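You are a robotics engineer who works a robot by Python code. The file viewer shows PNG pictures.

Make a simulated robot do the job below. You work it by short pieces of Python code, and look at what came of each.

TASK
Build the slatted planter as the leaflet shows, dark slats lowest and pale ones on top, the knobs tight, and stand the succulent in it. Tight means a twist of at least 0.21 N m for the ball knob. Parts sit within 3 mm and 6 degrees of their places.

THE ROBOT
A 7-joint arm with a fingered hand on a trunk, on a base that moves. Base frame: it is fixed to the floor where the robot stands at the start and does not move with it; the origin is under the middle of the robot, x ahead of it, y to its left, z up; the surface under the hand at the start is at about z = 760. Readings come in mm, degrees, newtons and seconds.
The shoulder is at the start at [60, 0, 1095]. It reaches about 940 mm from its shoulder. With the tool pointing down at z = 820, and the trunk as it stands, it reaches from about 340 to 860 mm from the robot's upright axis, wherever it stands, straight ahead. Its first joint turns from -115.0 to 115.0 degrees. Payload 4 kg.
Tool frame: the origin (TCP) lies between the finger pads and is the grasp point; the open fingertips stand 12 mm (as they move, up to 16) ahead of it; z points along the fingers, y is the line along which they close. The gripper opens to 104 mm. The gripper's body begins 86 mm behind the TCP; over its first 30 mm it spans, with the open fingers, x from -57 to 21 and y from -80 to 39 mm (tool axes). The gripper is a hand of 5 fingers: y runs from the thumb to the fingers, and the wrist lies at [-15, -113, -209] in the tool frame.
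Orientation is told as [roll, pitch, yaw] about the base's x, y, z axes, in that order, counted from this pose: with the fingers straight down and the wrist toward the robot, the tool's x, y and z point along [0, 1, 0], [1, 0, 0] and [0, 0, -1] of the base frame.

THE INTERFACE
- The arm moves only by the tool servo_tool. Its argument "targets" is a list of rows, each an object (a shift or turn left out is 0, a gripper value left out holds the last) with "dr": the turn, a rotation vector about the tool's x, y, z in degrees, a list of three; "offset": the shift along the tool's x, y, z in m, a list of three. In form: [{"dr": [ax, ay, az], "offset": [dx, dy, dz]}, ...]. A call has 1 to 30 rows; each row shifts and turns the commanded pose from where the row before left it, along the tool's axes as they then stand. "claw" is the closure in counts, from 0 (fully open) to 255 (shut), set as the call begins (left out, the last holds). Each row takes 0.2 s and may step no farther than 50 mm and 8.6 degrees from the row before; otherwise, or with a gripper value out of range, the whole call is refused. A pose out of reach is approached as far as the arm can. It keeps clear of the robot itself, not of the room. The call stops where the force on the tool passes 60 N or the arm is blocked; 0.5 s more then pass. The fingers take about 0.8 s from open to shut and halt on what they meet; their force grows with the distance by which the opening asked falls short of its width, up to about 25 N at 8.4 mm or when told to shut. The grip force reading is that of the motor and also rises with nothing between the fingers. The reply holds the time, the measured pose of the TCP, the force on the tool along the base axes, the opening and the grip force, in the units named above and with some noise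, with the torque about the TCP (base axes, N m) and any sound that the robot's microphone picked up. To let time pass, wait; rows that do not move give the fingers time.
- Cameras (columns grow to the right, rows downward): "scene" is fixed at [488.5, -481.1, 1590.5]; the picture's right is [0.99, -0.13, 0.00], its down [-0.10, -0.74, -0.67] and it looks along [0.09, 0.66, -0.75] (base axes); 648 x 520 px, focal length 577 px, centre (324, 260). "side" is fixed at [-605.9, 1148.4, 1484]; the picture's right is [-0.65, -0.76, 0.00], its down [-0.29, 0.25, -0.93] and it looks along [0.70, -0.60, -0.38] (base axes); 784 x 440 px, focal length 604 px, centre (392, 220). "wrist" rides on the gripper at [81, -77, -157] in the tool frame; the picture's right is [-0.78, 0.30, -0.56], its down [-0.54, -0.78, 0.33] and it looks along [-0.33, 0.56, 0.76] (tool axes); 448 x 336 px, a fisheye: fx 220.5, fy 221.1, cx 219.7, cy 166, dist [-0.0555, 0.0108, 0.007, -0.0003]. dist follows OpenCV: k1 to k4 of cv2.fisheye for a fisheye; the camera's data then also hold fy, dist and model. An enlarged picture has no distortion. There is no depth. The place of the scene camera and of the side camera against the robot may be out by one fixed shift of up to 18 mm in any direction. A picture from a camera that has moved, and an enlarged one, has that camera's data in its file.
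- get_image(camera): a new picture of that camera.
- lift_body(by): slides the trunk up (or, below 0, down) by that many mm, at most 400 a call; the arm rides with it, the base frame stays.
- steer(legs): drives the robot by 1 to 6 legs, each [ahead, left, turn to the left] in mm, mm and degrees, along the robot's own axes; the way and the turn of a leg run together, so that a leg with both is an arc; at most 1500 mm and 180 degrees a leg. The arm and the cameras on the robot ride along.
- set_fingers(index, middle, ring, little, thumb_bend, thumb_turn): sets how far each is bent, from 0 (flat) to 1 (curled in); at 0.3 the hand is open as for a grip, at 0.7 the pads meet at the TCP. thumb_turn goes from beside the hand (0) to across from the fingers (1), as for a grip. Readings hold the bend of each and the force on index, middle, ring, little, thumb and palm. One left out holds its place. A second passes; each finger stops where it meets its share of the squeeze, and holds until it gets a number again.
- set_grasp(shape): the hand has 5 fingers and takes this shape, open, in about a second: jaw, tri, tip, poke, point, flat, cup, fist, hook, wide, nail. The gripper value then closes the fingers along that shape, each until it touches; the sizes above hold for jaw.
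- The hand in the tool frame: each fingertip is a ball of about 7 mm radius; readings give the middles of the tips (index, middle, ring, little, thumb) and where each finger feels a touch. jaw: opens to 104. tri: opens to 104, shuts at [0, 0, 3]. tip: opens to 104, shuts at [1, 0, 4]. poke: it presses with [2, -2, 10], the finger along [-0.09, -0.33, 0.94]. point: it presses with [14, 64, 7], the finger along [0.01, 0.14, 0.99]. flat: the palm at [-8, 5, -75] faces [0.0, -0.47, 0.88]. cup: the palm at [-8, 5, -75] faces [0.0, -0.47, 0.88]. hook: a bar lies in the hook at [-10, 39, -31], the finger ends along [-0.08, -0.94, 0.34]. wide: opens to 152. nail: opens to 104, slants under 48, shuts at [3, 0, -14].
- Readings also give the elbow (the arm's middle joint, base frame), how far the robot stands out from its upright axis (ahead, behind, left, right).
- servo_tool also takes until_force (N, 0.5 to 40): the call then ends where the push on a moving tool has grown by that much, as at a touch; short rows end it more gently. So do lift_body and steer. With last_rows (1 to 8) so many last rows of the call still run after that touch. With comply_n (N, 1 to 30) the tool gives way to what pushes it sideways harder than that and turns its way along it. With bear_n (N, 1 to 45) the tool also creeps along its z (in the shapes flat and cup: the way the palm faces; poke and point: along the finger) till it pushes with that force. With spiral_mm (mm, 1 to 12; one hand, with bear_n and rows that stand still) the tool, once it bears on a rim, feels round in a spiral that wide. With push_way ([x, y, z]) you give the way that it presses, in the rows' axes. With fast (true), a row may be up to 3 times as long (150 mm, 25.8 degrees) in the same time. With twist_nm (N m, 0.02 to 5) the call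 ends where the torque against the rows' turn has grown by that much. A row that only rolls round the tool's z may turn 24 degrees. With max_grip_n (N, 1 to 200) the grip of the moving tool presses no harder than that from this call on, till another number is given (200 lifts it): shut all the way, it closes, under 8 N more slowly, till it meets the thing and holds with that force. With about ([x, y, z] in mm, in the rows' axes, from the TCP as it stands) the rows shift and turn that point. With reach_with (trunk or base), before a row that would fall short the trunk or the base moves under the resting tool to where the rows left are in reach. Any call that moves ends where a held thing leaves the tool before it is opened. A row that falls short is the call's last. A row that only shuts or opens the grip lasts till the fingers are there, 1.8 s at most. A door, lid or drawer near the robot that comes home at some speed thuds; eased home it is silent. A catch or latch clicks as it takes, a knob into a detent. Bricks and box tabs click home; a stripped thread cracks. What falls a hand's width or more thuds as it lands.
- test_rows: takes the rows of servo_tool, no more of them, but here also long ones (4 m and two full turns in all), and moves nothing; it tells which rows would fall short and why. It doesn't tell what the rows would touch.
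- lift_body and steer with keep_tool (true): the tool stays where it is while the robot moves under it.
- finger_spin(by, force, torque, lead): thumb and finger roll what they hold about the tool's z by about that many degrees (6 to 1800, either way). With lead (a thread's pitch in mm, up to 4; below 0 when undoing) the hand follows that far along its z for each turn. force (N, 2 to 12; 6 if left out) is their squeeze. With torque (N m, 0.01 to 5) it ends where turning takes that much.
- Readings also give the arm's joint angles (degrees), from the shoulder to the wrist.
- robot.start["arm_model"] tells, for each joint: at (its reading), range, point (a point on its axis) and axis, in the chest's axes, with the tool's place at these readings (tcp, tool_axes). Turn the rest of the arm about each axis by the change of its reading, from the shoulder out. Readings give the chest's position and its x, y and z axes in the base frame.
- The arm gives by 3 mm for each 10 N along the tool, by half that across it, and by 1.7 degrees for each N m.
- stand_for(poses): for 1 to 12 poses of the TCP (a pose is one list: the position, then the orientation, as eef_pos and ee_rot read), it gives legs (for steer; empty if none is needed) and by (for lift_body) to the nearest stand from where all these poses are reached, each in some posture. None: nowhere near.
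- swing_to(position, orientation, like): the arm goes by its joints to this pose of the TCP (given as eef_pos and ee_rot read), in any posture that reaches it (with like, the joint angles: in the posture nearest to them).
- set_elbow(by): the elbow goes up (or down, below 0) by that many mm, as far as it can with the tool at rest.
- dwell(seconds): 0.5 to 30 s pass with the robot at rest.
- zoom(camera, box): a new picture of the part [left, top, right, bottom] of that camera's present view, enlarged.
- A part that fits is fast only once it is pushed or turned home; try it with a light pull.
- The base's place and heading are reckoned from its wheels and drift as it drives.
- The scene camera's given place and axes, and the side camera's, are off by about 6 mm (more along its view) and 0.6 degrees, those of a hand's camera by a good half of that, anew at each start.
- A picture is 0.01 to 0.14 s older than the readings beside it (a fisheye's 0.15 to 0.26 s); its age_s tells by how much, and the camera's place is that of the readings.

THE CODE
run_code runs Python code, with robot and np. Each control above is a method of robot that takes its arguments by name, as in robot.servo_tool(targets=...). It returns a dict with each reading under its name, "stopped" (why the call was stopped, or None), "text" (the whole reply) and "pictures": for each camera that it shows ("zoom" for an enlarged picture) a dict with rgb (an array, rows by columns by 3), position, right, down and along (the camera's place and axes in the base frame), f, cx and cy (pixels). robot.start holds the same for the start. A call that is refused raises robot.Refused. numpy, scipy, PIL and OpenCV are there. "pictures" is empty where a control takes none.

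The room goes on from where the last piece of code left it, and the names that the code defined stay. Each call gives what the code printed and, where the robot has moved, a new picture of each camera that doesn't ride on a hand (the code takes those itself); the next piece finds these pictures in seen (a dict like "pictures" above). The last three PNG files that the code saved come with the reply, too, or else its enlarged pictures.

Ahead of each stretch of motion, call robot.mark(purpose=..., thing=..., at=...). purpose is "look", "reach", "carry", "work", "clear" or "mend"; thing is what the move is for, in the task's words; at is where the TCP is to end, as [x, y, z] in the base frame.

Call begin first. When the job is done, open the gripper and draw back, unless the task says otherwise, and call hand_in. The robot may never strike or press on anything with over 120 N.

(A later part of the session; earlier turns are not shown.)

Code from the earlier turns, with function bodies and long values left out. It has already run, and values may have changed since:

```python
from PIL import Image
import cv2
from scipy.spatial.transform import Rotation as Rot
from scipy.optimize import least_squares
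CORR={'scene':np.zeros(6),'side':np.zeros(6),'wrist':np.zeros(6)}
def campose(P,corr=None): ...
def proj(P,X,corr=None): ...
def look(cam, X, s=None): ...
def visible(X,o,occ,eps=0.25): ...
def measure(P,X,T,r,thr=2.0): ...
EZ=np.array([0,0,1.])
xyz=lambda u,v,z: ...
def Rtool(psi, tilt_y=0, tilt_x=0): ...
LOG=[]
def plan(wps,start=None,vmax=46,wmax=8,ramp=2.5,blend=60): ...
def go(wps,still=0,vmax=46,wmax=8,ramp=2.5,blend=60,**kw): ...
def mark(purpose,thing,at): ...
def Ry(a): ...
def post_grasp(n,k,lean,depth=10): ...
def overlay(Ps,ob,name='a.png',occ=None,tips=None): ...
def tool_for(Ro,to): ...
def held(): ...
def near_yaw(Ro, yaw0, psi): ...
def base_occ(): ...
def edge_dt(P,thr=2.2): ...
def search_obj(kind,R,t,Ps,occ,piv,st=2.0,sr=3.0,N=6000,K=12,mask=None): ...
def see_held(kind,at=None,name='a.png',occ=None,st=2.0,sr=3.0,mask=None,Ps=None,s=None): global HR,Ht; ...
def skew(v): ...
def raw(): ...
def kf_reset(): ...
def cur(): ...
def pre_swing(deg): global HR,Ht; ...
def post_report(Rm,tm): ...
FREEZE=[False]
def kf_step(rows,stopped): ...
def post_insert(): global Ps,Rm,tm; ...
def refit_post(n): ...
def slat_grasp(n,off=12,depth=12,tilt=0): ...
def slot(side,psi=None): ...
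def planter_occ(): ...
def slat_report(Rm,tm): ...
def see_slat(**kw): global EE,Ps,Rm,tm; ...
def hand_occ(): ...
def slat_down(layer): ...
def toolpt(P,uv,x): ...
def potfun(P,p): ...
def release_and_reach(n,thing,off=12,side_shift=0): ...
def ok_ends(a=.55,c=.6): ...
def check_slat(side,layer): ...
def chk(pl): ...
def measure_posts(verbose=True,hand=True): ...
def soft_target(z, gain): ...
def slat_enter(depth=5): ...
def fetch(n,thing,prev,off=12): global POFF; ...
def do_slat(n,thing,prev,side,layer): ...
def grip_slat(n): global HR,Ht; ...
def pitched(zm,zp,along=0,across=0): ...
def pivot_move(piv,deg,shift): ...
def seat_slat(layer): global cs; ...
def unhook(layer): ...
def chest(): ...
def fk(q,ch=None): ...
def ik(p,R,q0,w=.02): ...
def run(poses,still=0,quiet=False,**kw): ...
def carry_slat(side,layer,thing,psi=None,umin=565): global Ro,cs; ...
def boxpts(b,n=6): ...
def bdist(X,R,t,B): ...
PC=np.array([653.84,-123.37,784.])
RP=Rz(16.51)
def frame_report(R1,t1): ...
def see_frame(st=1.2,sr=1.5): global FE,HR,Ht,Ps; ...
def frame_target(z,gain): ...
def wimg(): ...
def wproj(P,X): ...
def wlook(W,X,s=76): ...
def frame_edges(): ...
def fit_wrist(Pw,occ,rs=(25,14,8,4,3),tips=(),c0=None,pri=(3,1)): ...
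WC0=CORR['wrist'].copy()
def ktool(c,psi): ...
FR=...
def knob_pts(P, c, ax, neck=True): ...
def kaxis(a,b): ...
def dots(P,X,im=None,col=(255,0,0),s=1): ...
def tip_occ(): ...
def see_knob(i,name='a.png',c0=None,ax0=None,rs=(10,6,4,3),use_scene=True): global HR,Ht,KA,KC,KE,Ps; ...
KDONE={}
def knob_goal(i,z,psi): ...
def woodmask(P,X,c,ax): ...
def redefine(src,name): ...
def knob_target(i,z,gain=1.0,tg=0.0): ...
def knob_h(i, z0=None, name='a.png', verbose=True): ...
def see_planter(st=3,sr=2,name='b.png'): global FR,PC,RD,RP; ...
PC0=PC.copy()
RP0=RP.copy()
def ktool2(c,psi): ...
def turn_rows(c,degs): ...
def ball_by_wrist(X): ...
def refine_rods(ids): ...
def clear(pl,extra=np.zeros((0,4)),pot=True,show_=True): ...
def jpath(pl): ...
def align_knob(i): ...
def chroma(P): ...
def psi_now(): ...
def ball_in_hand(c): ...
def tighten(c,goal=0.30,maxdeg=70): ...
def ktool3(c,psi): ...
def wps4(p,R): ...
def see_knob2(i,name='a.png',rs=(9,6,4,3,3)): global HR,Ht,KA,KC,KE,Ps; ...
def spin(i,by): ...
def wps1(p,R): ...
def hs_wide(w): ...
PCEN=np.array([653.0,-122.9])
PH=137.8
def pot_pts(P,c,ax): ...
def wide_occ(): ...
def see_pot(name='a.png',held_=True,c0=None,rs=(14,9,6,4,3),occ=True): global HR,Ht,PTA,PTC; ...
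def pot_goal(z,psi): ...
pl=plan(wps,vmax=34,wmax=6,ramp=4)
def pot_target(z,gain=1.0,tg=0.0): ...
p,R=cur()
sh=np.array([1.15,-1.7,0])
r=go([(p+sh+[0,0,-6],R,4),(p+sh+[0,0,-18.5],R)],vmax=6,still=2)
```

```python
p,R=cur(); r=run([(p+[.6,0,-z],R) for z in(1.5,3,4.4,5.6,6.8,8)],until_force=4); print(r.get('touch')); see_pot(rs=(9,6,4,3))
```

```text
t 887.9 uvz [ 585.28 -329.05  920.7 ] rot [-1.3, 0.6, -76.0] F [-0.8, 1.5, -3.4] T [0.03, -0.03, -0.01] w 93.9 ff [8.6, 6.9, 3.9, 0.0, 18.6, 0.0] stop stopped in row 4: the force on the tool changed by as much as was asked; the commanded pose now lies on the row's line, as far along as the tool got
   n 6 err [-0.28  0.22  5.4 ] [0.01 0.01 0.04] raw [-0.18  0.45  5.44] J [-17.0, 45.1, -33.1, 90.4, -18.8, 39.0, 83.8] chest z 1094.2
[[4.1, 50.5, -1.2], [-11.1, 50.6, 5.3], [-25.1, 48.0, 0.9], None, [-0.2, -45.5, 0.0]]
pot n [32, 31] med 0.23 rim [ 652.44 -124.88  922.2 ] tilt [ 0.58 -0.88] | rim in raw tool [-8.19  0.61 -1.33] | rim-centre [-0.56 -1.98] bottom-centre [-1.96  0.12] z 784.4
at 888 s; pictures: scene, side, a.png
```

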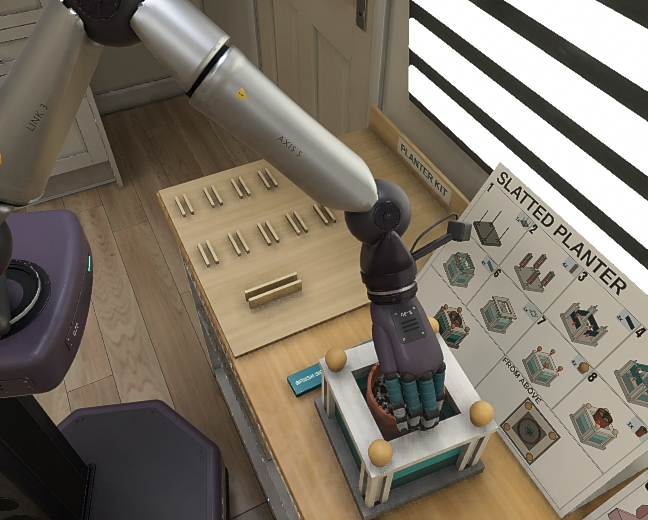

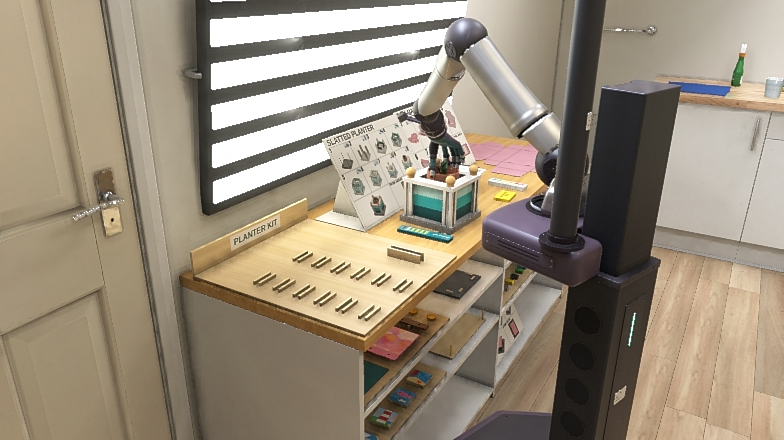

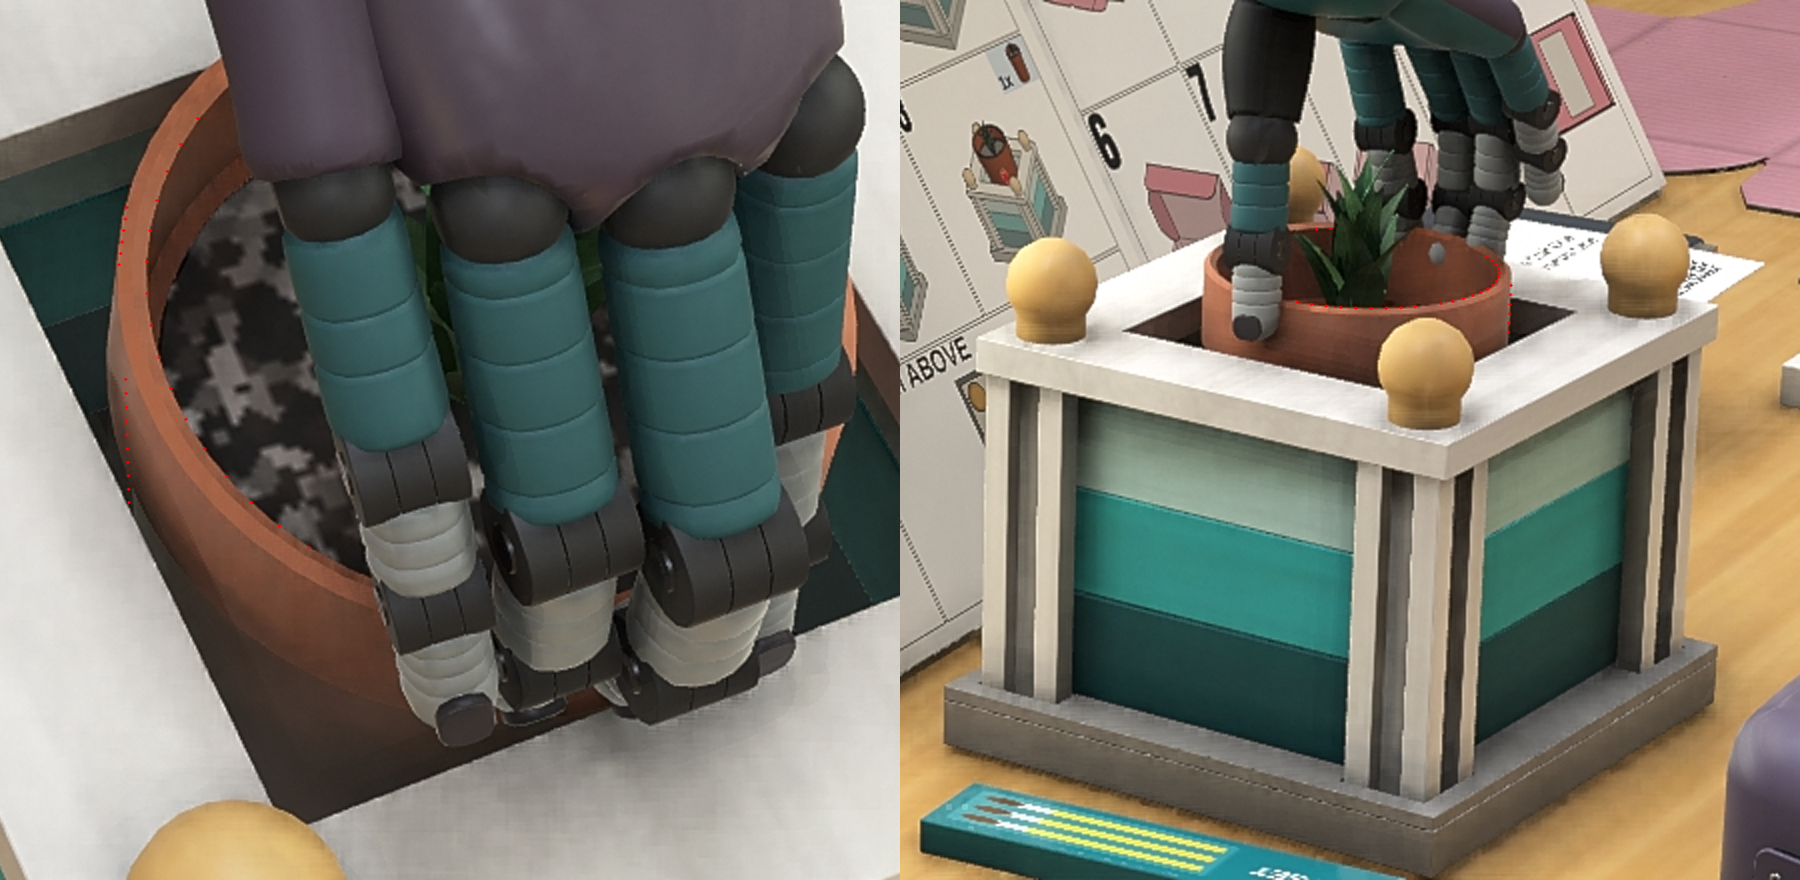

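```python
W=wimg(); CORR['wrist']=WC0.copy()
kb=[(np.eye(3),k,np.array([[-16,-16,-19,16,16,16.]])) for k in KDONE.values()]+[(np.eye(3),PTC,np.array([[-50,-50,-130,50,50,2.]]))]
Pb=wlook(W,PTC-[0,0,15],250); fit_wrist([Pb],wide_occ()+kb,rs=(8,4,3),c0=WC0,pri=(2,.3))
Pw=wlook(W,PTC-[0,0,15],150)
Pq=[look('scene',PTC+RP@[-30,0,0]),look('scene',PTC+RP@[30,0,0]),look('side',PTC),Pw]
def terra(P,X,inward):
    uv=proj(P,X); d=proj(P,X+inward)-uv; d/=np.linalg.norm(d,axis=1)[:,None]+1e-9; H,W_=P['rgb'].shape[:2]; u=(uv+d*3).astype(int); col=P['rgb'][u[:,1].clip(0,H-1),u[:,0].clip(0,W_-1)].astype(float)
    return (col[:,0]>1.35*col[:,1])&(col[:,0]>1.6*col[:,2])&(col[:,0]>35)
q=np.r_[PTC,0,0.]; q0=q.copy(); oc=[(RP,PC,np.array([[-88,54,-14,88,88,120.5],[-88,-88,-14,88,-54,120.5],[54,-88,-14,88,88,120.5],[-88,-88,-14,-54,88,120.5]]))]
for r_ in(6,4,3):
    ms=[]
    for P in Pq:
        c,ax=q[:3],kaxis(*q[3:]); X,T=pot_pts(P,c,ax); rad=(X-c)-np.outer((X-c)@ax,ax); rad/=np.linalg.norm(rad,axis=1)[:,None]; inw=-rad; inw[56:116]*=-1
        v=visible(X,campose(P)[0],oc)&terra(P,X,inw); v[116:]=False
        if P['cam']!='side': v[:22]=False; v[28:50]=False
        v=np.nonzero(v)[0]; u,n,ok,w=measure(P,X[v],T[v],r_,2); ms.append((P,v[ok],u[ok],n[ok],w[ok]))
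    res=lambda q:np.concatenate([((proj(P,pot_pts(P,q[:3],kaxis(*q[3:]))[0][v])-u)*n).sum(1)*w/.7 for P,v,u,n,w in ms]+[(q-q0)/[3,3,3,1,1]])
    s=least_squares(res,q,loss='cauchy'); q=s.x
print('rim-centre',q[:2]-PCEN,'z',q[2],'tilt',q[3:],'sd',np.sqrt(np.diag(np.linalg.inv(s.jac.T@s.jac))),'bottom',(q[:3]-kaxis(*q[3:])*PH)[:2]-PCEN,[len(m[1]) for m in ms],np.median(np.abs(s.fun))*.7)
Image.fromarray(np.hstack([dots(P,pot_pts(P,q[:3],kaxis(*q[3:]))[0][v])[:440,(P['rgb'].shape[1]-448)//2:(P['rgb'].shape[1]+448)//2] for P,v,u,n,w in ms])).save('a.png')
```

```text
wrist fit [ 3.07 -5.71 -6.41 -0.68  0.1  -0.15] n [252] med 0.22 sd [1.01 0.86 0.77 0.27 0.32 0.05]
rim-centre [-0.69 -1.64] z 921.8541159624986 tilt [ 1.1  -0.92] sd [0.06 0.07 0.09 0.16 0.15] bottom [-3.33  0.58] [26, 12, 55, 39] 0.3827746649228975
at 888 s; pictures: a.png
```

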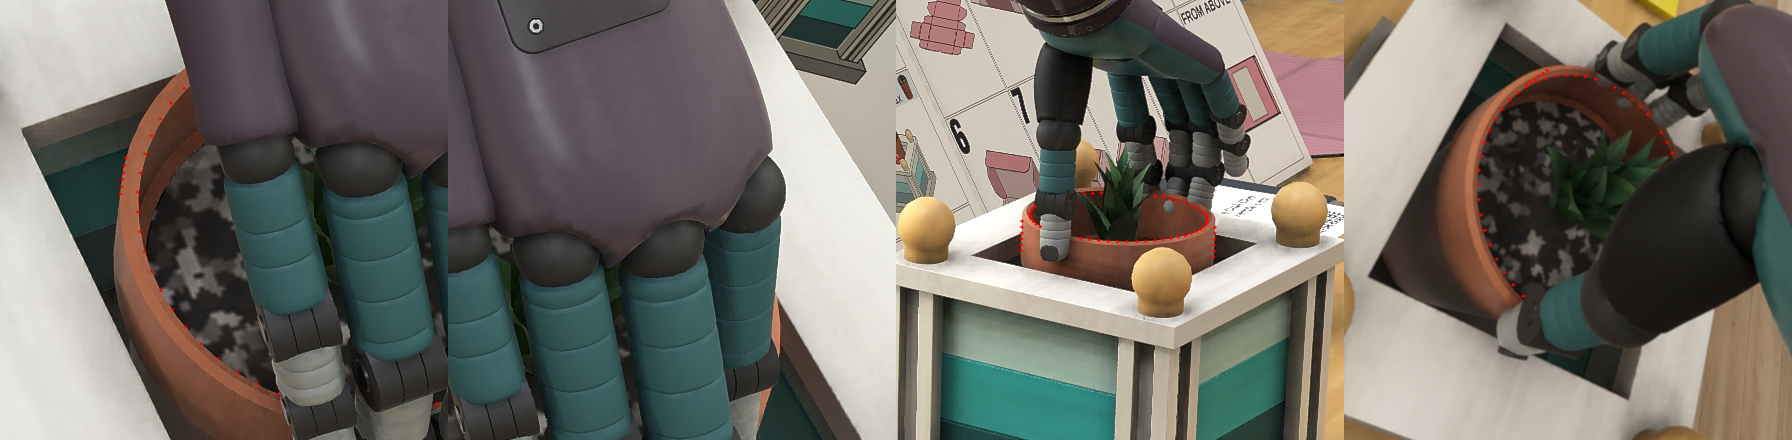

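```python
p,R=cur(); sh=np.array([2.0,0.1,0])
r=run([(p+sh*.4+[0,0,1.2],R),(p+sh+[0,0,1.2],R)],still=1,quiet=True); see_pot(None,rs=(6,4,3))
p,R=cur(); r=run([(p+[0,0,-z],R) for z in(1,2,3,4)],until_force=4,quiet=True); see_pot(rs=(6,4,3))
```

```text
t 888.9 uvz [ 586.03 -329.3   921.1 ] rot [-1.3, 0.6, -76.0] F [-0.1, 0.0, -4.5] T [0.0, -0.02, 0.0] w 95.3 ff [9.4, 6.4, 3.1, 0.0, 18.3, 0.0] stop None
pot n [32, 33] med 0.21 rim [ 654.61 -123.98  923.1 ] tilt [ 0.53 -0.88] | rim in raw tool [-6.65  0.07 -1.85] | rim-centre [ 1.61 -1.08] bottom-centre [0.34 1.03] z 785.3
t 890.1 uvz [ 586.07 -329.21  921.5 ] rot [-1.3, 0.5, -76.0] F [-0.2, -1.1, -2.7] T [-0.05, -0.07, -0.02] w 93.9 ff [10.8, 5.6, 3.2, 0.0, 18.7, 0.1] stop stopped in row 4: the force on the tool changed by as much as was asked; the commanded pose now lies on the row's line, as far along as the tool got
pot n [33, 31] med 0.16 rim [ 653.89 -124.    922.89] tilt [ 1.3  -1.01] | rim in raw tool [-7.37  0.02 -1.22] | rim-centre [ 0.89 -1.1 ] bottom-centre [-2.24  1.33] z 785.1
at 890 s; pictures: scene, side, a.png
```

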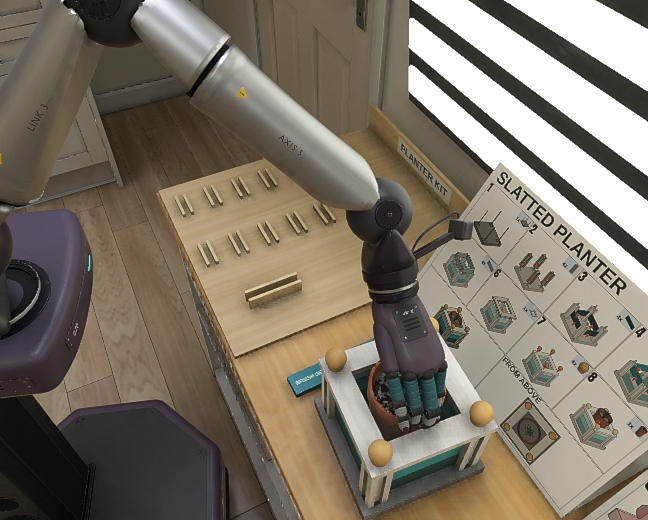

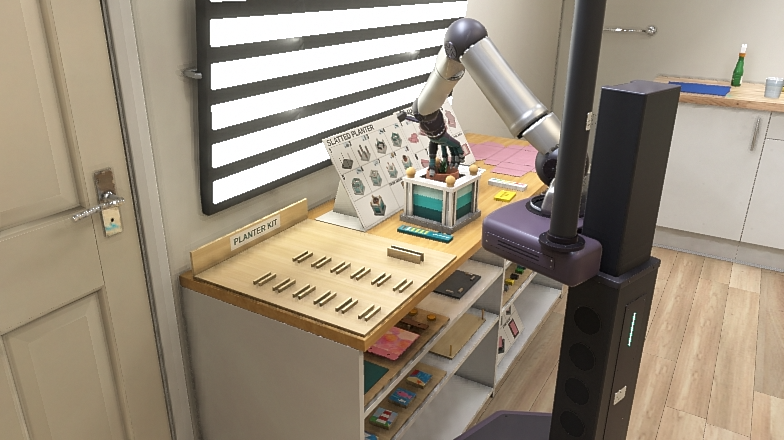

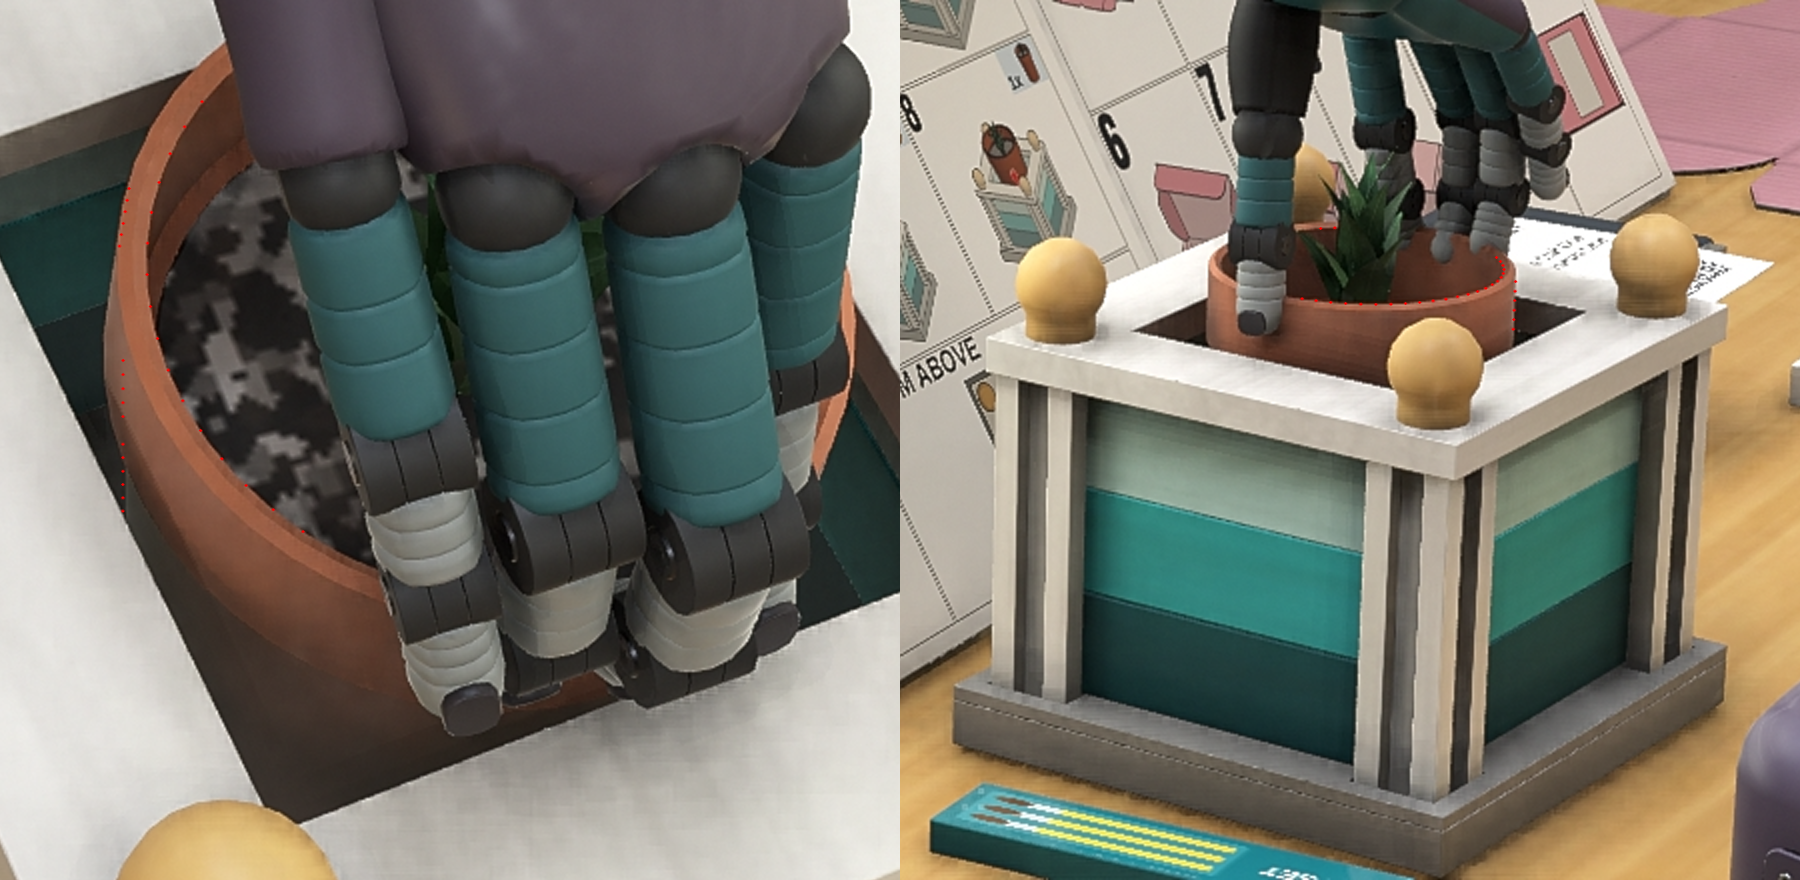

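```python
mark('clear','succulent',cur()[0]); r=run([],still=3,claw=55); print(r['fingertips'])
def pot_rest(name='a.png'):
    Pq=[look('scene',np.r_[PCEN,922.]+RP@[s*25,0,0]) for s in(-1,1)]+[look('side',np.r_[PCEN,922.])]
    best=None
    for x0 in([0,0],[-2,1],[2,-1],[1,2],[-1,-2]):
        q=np.r_[PCEN+x0,921.8]
        for r_ in(7,4,3):
            ms=[]
            for P in Pq:
                c=q; X,T=pot_pts(P,c,EZ); rad=X-c; rad[:,2]=0; rad/=np.linalg.norm(rad,axis=1)[:,None]; inw=-rad; inw[56:116]*=-1
                v=visible(X,campose(P)[0],oc)&terra(P,X,inw); v[116:]=False; v[:22]=False; v[28:50]=False
                if P['cam']=='scene': v[:56]=False
                v=np.nonzero(v)[0]; u,n,ok,w=measure(P,X[v],T[v],r_,2); ms.append((P,v[ok],u[ok],n[ok],w[ok]))
            res=lambda q:np.concatenate([((proj(P,pot_pts(P,q,EZ)[0][v])-u)*n).sum(1)*w/.7 for P,v,u,n,w in ms]+[[(q[2]-921.8)/1]])
            s=least_squares(res,q,loss='cauchy'); q=s.x
        sc=(np.abs(s.fun)<.8).sum()
        if best is None or sc>best[0]: best=(sc,q,ms,np.median(np.abs(s.fun))*.7)
    sc,q,ms,e=best; print('pot - planter centre',q[:2]-PCEN,'rim z',round(q[2],2),'inl',sc,[len(m[1]) for m in ms],'med',round(e,2))
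    Image.fromarray(np.hstack([dots(P,pot_pts(P,q,EZ)[0][v])[(P['rgb'].shape[0]-440)//2:(P['rgb'].shape[0]+440)//2,(P['rgb'].shape[1]-600)//2:(P['rgb'].shape[1]+600)//2] for P,v,u,n,w in ms])).save(name); return q
qp=pot_rest()
```

```text
t 892.3 uvz [ 585.79 -327.53  922.  ] rot [-1.4, 0.5, -76.0] F [0.5, 0.4, 0.1] T [-0.03, -0.03, 0.02] w 119.5 ff [0.1, 0.0, 0.0, 0.0, 0.0, 0.1] stop None
[[5.8, 66.1, -2.0], [-10.8, 65.5, 0.0], [-27.7, 67.0, -3.3], [-43.7, 65.0, -23.9], [-0.5, -67.4, -2.9]]
pot - planter centre [-1.28  0.05] rim z 922.44 inl 68 [21, 21, 46] med 0.24
at 892 s; pictures: scene, side, a.png
```

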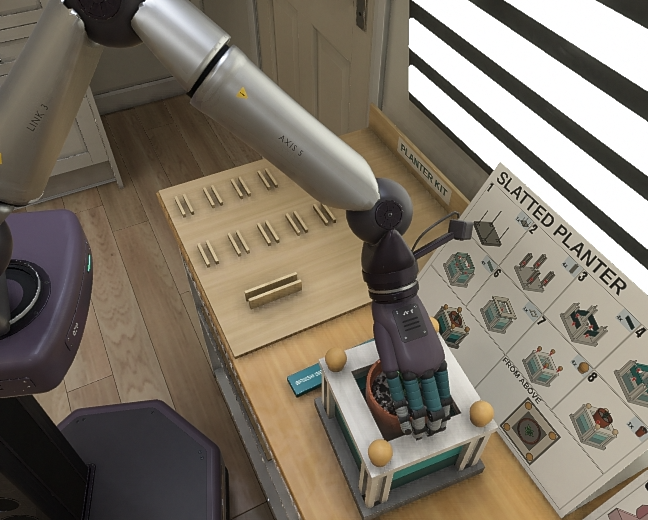

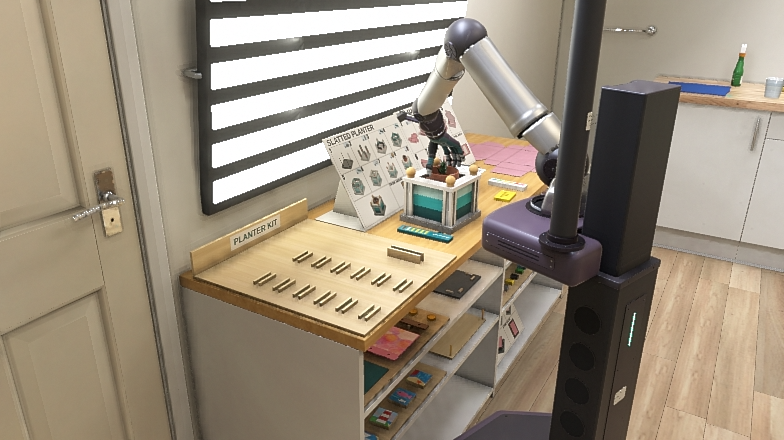

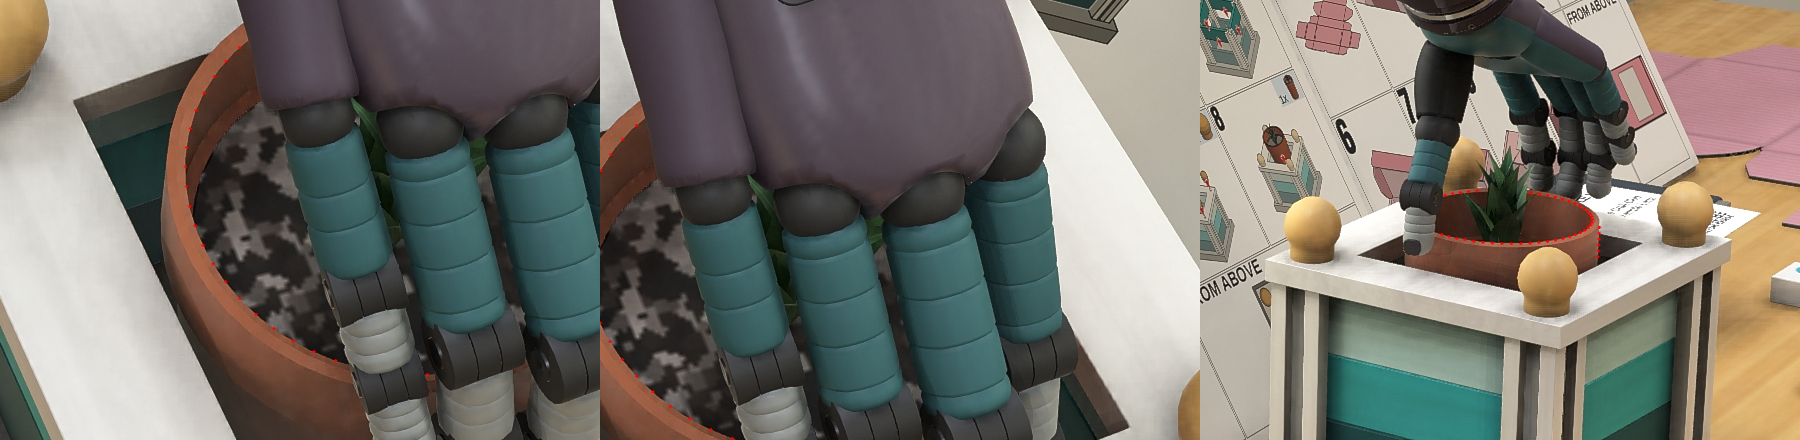

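```python
FREEZE[0]=False; kf_reset(); p,R=cur(); pe=xyz(620,-90,1040); mark('clear','succulent',pe)
pl=plan([(p+[0,0,105],R,40),(pe,Rtool(-65))]); jpath(pl)
if chk(pl):
    run(pl,still=1)
    see_planter(1.5,1,'c.png')
    for i in range(4): KDONE[i]=knob_h(i,0,name=None,ch=False)[1]
    PCEN=(np.mean([KDONE[i] for i in range(4)],0)[:2]); print('centre',PCEN,FR[1]); qp=pot_rest('b.png')
    a=look('scene',np.r_[PCEN,860.],230)['rgb']; b=look('side',np.r_[PCEN,860.],135)['rgb']
    Image.fromarray(np.hstack([cv2.resize(a,(997,800),interpolation=cv2.INTER_CUBIC),cv2.resize(b[:,142:642],(909,800),interpolation=cv2.INTER_CUBIC)])).save('a.png')
```

```text
J min [-44.  22. -34.  87. -32.  41.  78.] max [-18.  44. -28. 100. -19.  51.  84.] max step 5.3
t 894.8 uvz [ 620.89  -93.2  1040.6 ] rot [0.0, -0.1, -46.4] F [0.4, -1.2, 0.1] T [-0.02, 0.04, 0.0] w 119.5 ff [0.0, 0.0, 0.0, 0.0, 0.0, 0.0] stop None
   n 10 err [ 1.27 -1.48  0.34] [ 0.   -0.02 -0.15] raw [ 1.87 -2.74  0.6 ] J [-44.6, 22.4, -29.5, 99.5, -30.7, 47.9, 83.0] chest z 1095.5
fit frame n [72, 58, 78, 93, 203, 203] inl 668 med 0.28 dt [-0.02 -0.05  0.1 ] dR [-0.06  0.02  0.  ] sd [0.02 0.02 0.03 0.02 0.02 0.02]
frame moved [-0.01 -0.01 -0.07] [ 0.   -0.02  0.  ] cost 0.2983192464042257
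knob A xy [0.59 0.97] GAP -0.06 tilt [ 0.03 -0.04] n [92, 78] med 0.23
knob B xy [ 0.48 -0.06] GAP -0.07 tilt [ 0.26 -0.1 ] n [92, 80] med 0.19
knob C xy [-0.18 -0.03] GAP -0.18 tilt [0.06 0.05] n [78, 78] med 0.22
knob D xy [-0.1   0.25] GAP 0.02 tilt [0.17 0.58] n [92, 74] med 0.18
centre [ 653.13 -122.49] [ 652.75 -123.5   898.53]
pot - planter centre [-1.38 -0.1 ] rim z 921.97 inl 165 [60, 60, 65] med 0.19
at 895 s; pictures: scene, side, c.png, b.png, a.png
```

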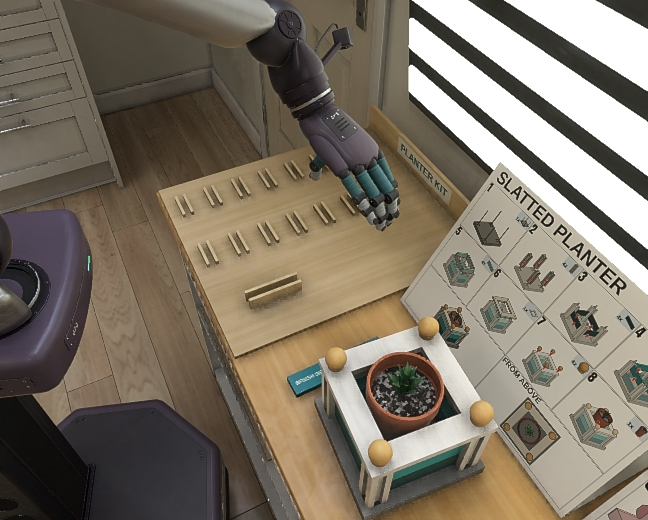

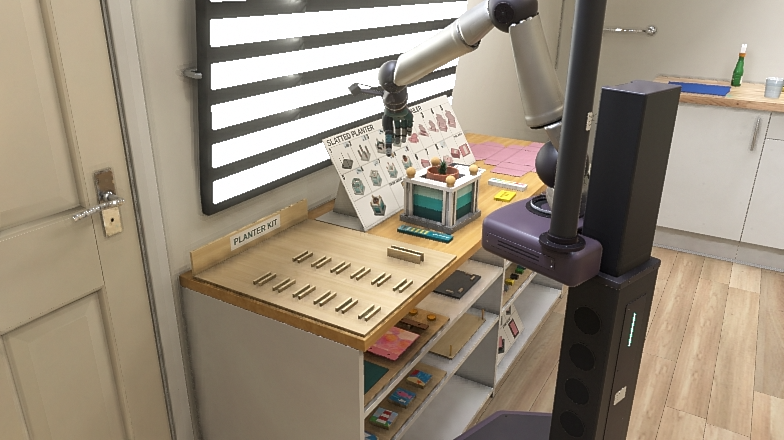

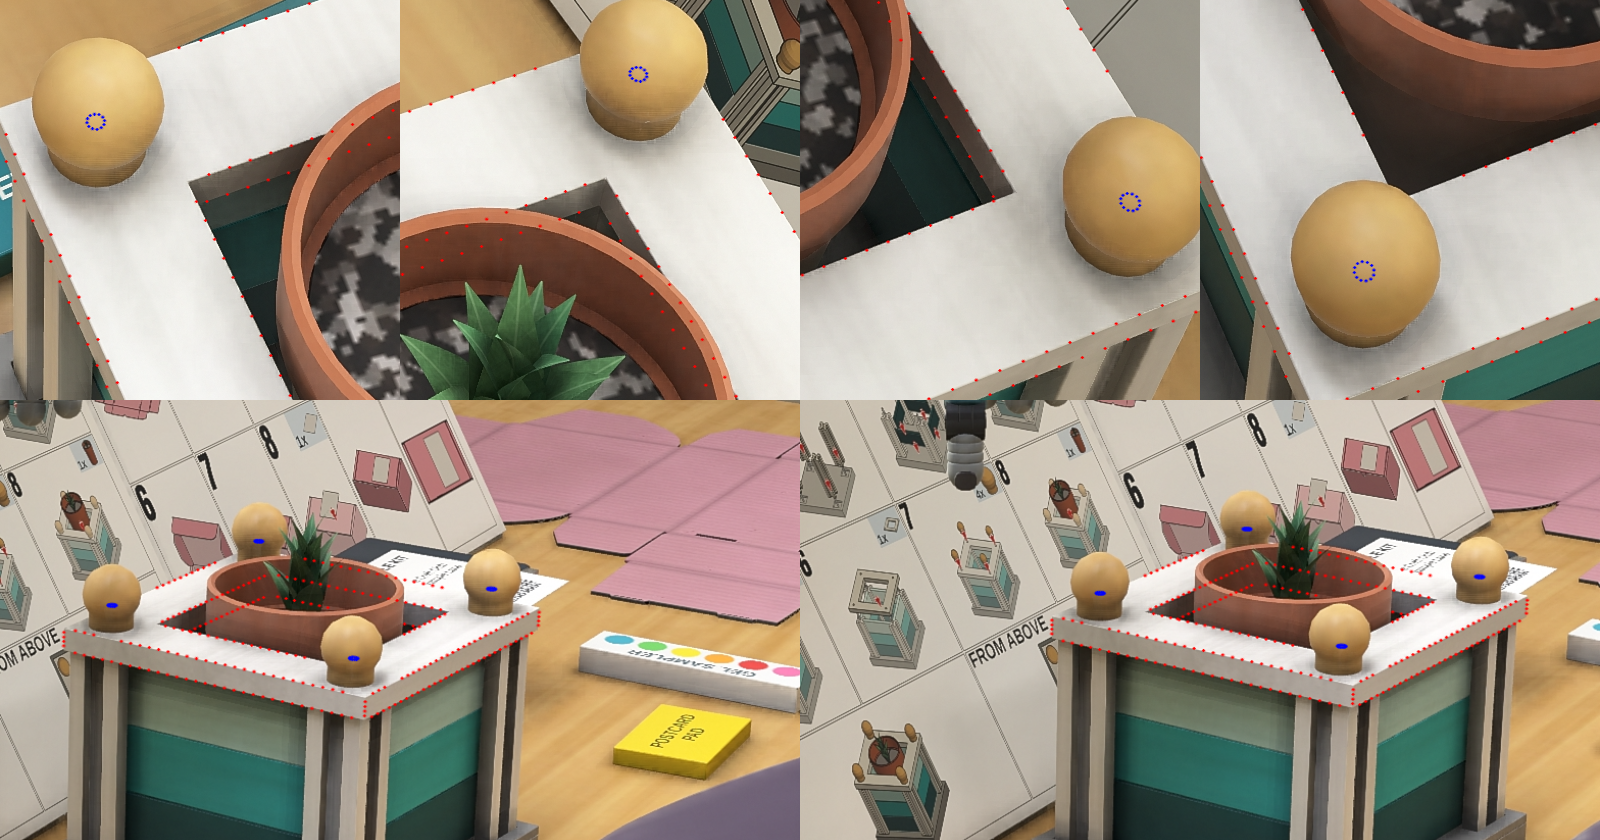

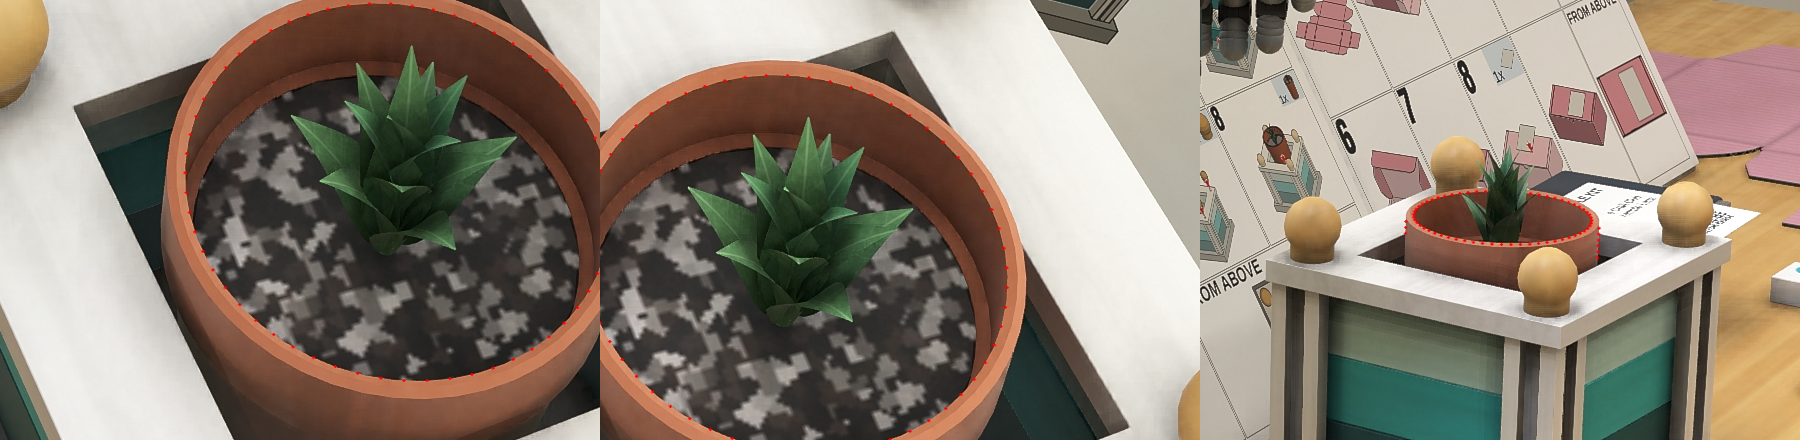

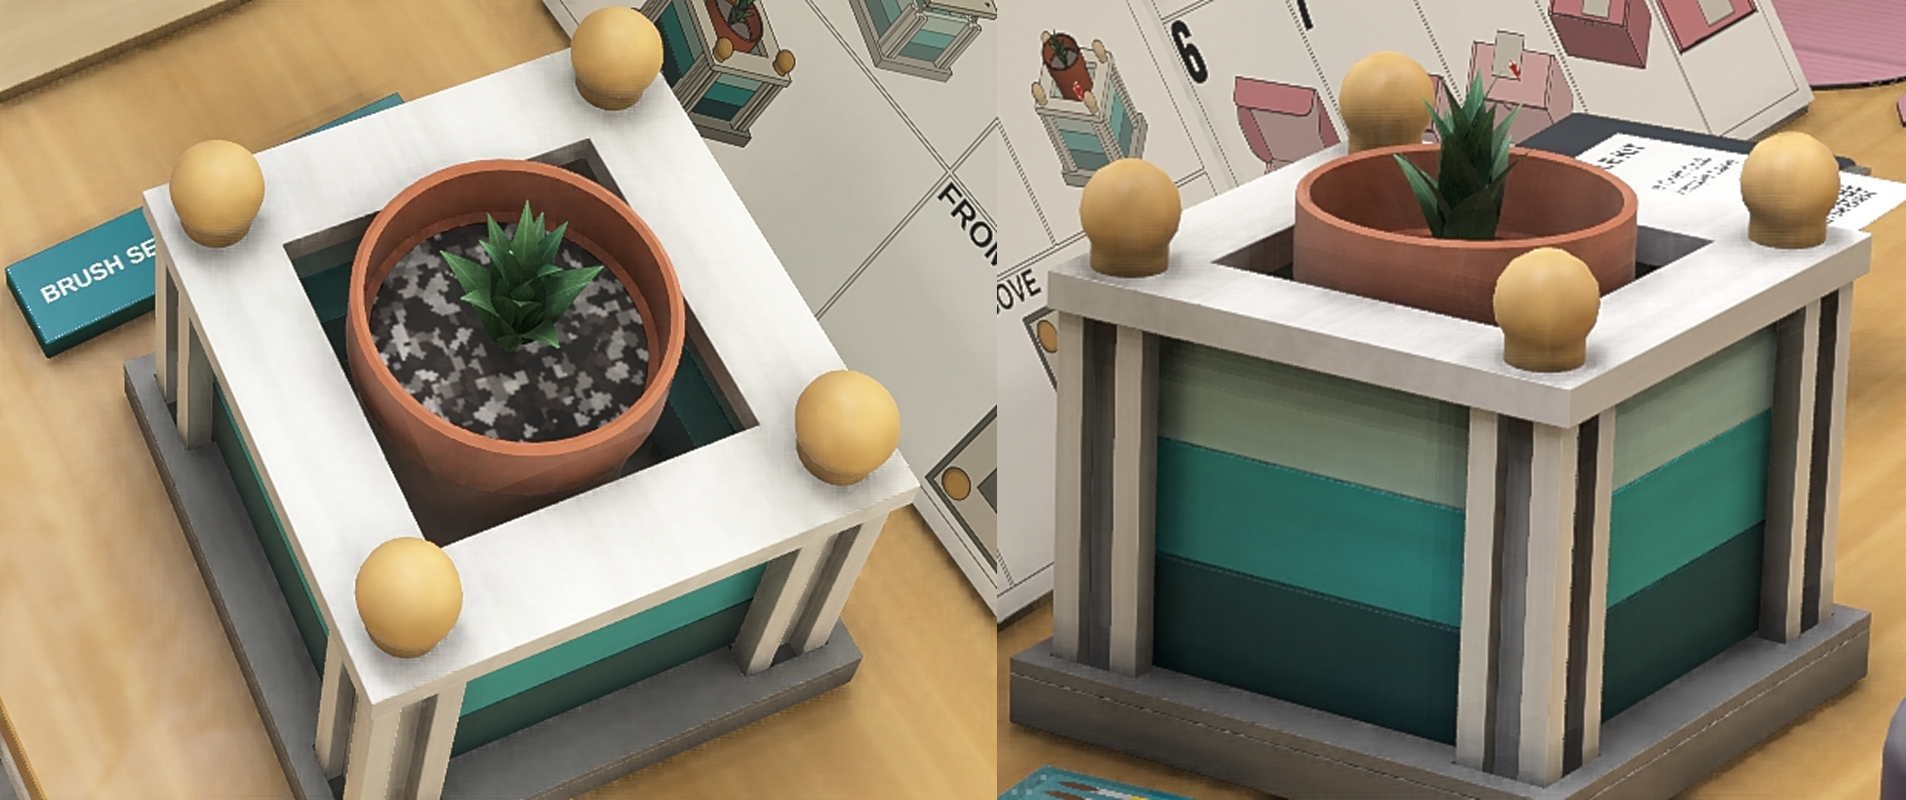

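```python
keys=set()
for l in LOG: keys|=set(l.keys())
print([k for k in keys if not k.startswith('stopped in row')])
print([(l['time_s'],w) for l in LOG for w in('crack','thud','click','sound','heard') if w in l['text']])
print('max force',max(np.linalg.norm(l['wrist_force']) for l in LOG if 'wrist_force' in l))
print('planter moved',PC[:2]-PC0[:2],np.degrees(Rot.from_matrix(RP@RP0.T).as_rotvec()[2]))
```

```text
['chest axes', 'fingers rolled', "joints allow a turn about the tool's z of", 'mean force', 'grasp_force', 'stopped', 'wrist_force', 'text', 'stands out', 'touch', 'elbow', 'shape', 'out of reach, approached as far as the arm can', 'bend', 'ee_rot', 'time_s', 'fingertips', 'width', 'strokes', 'finger forces', 'trunk travel left (down, up)', 'chest position', 'eef_pos', 'ft_torque', 'robot x, y, heading', 'joint angles']
[]
max force 8.954328562209453
planter moved [-1.19  0.07] -2.5909418988303954
at 895 s; pictures: none, as the robot has not moved
```

Request:
hand_in()

```text
Handed in.
```

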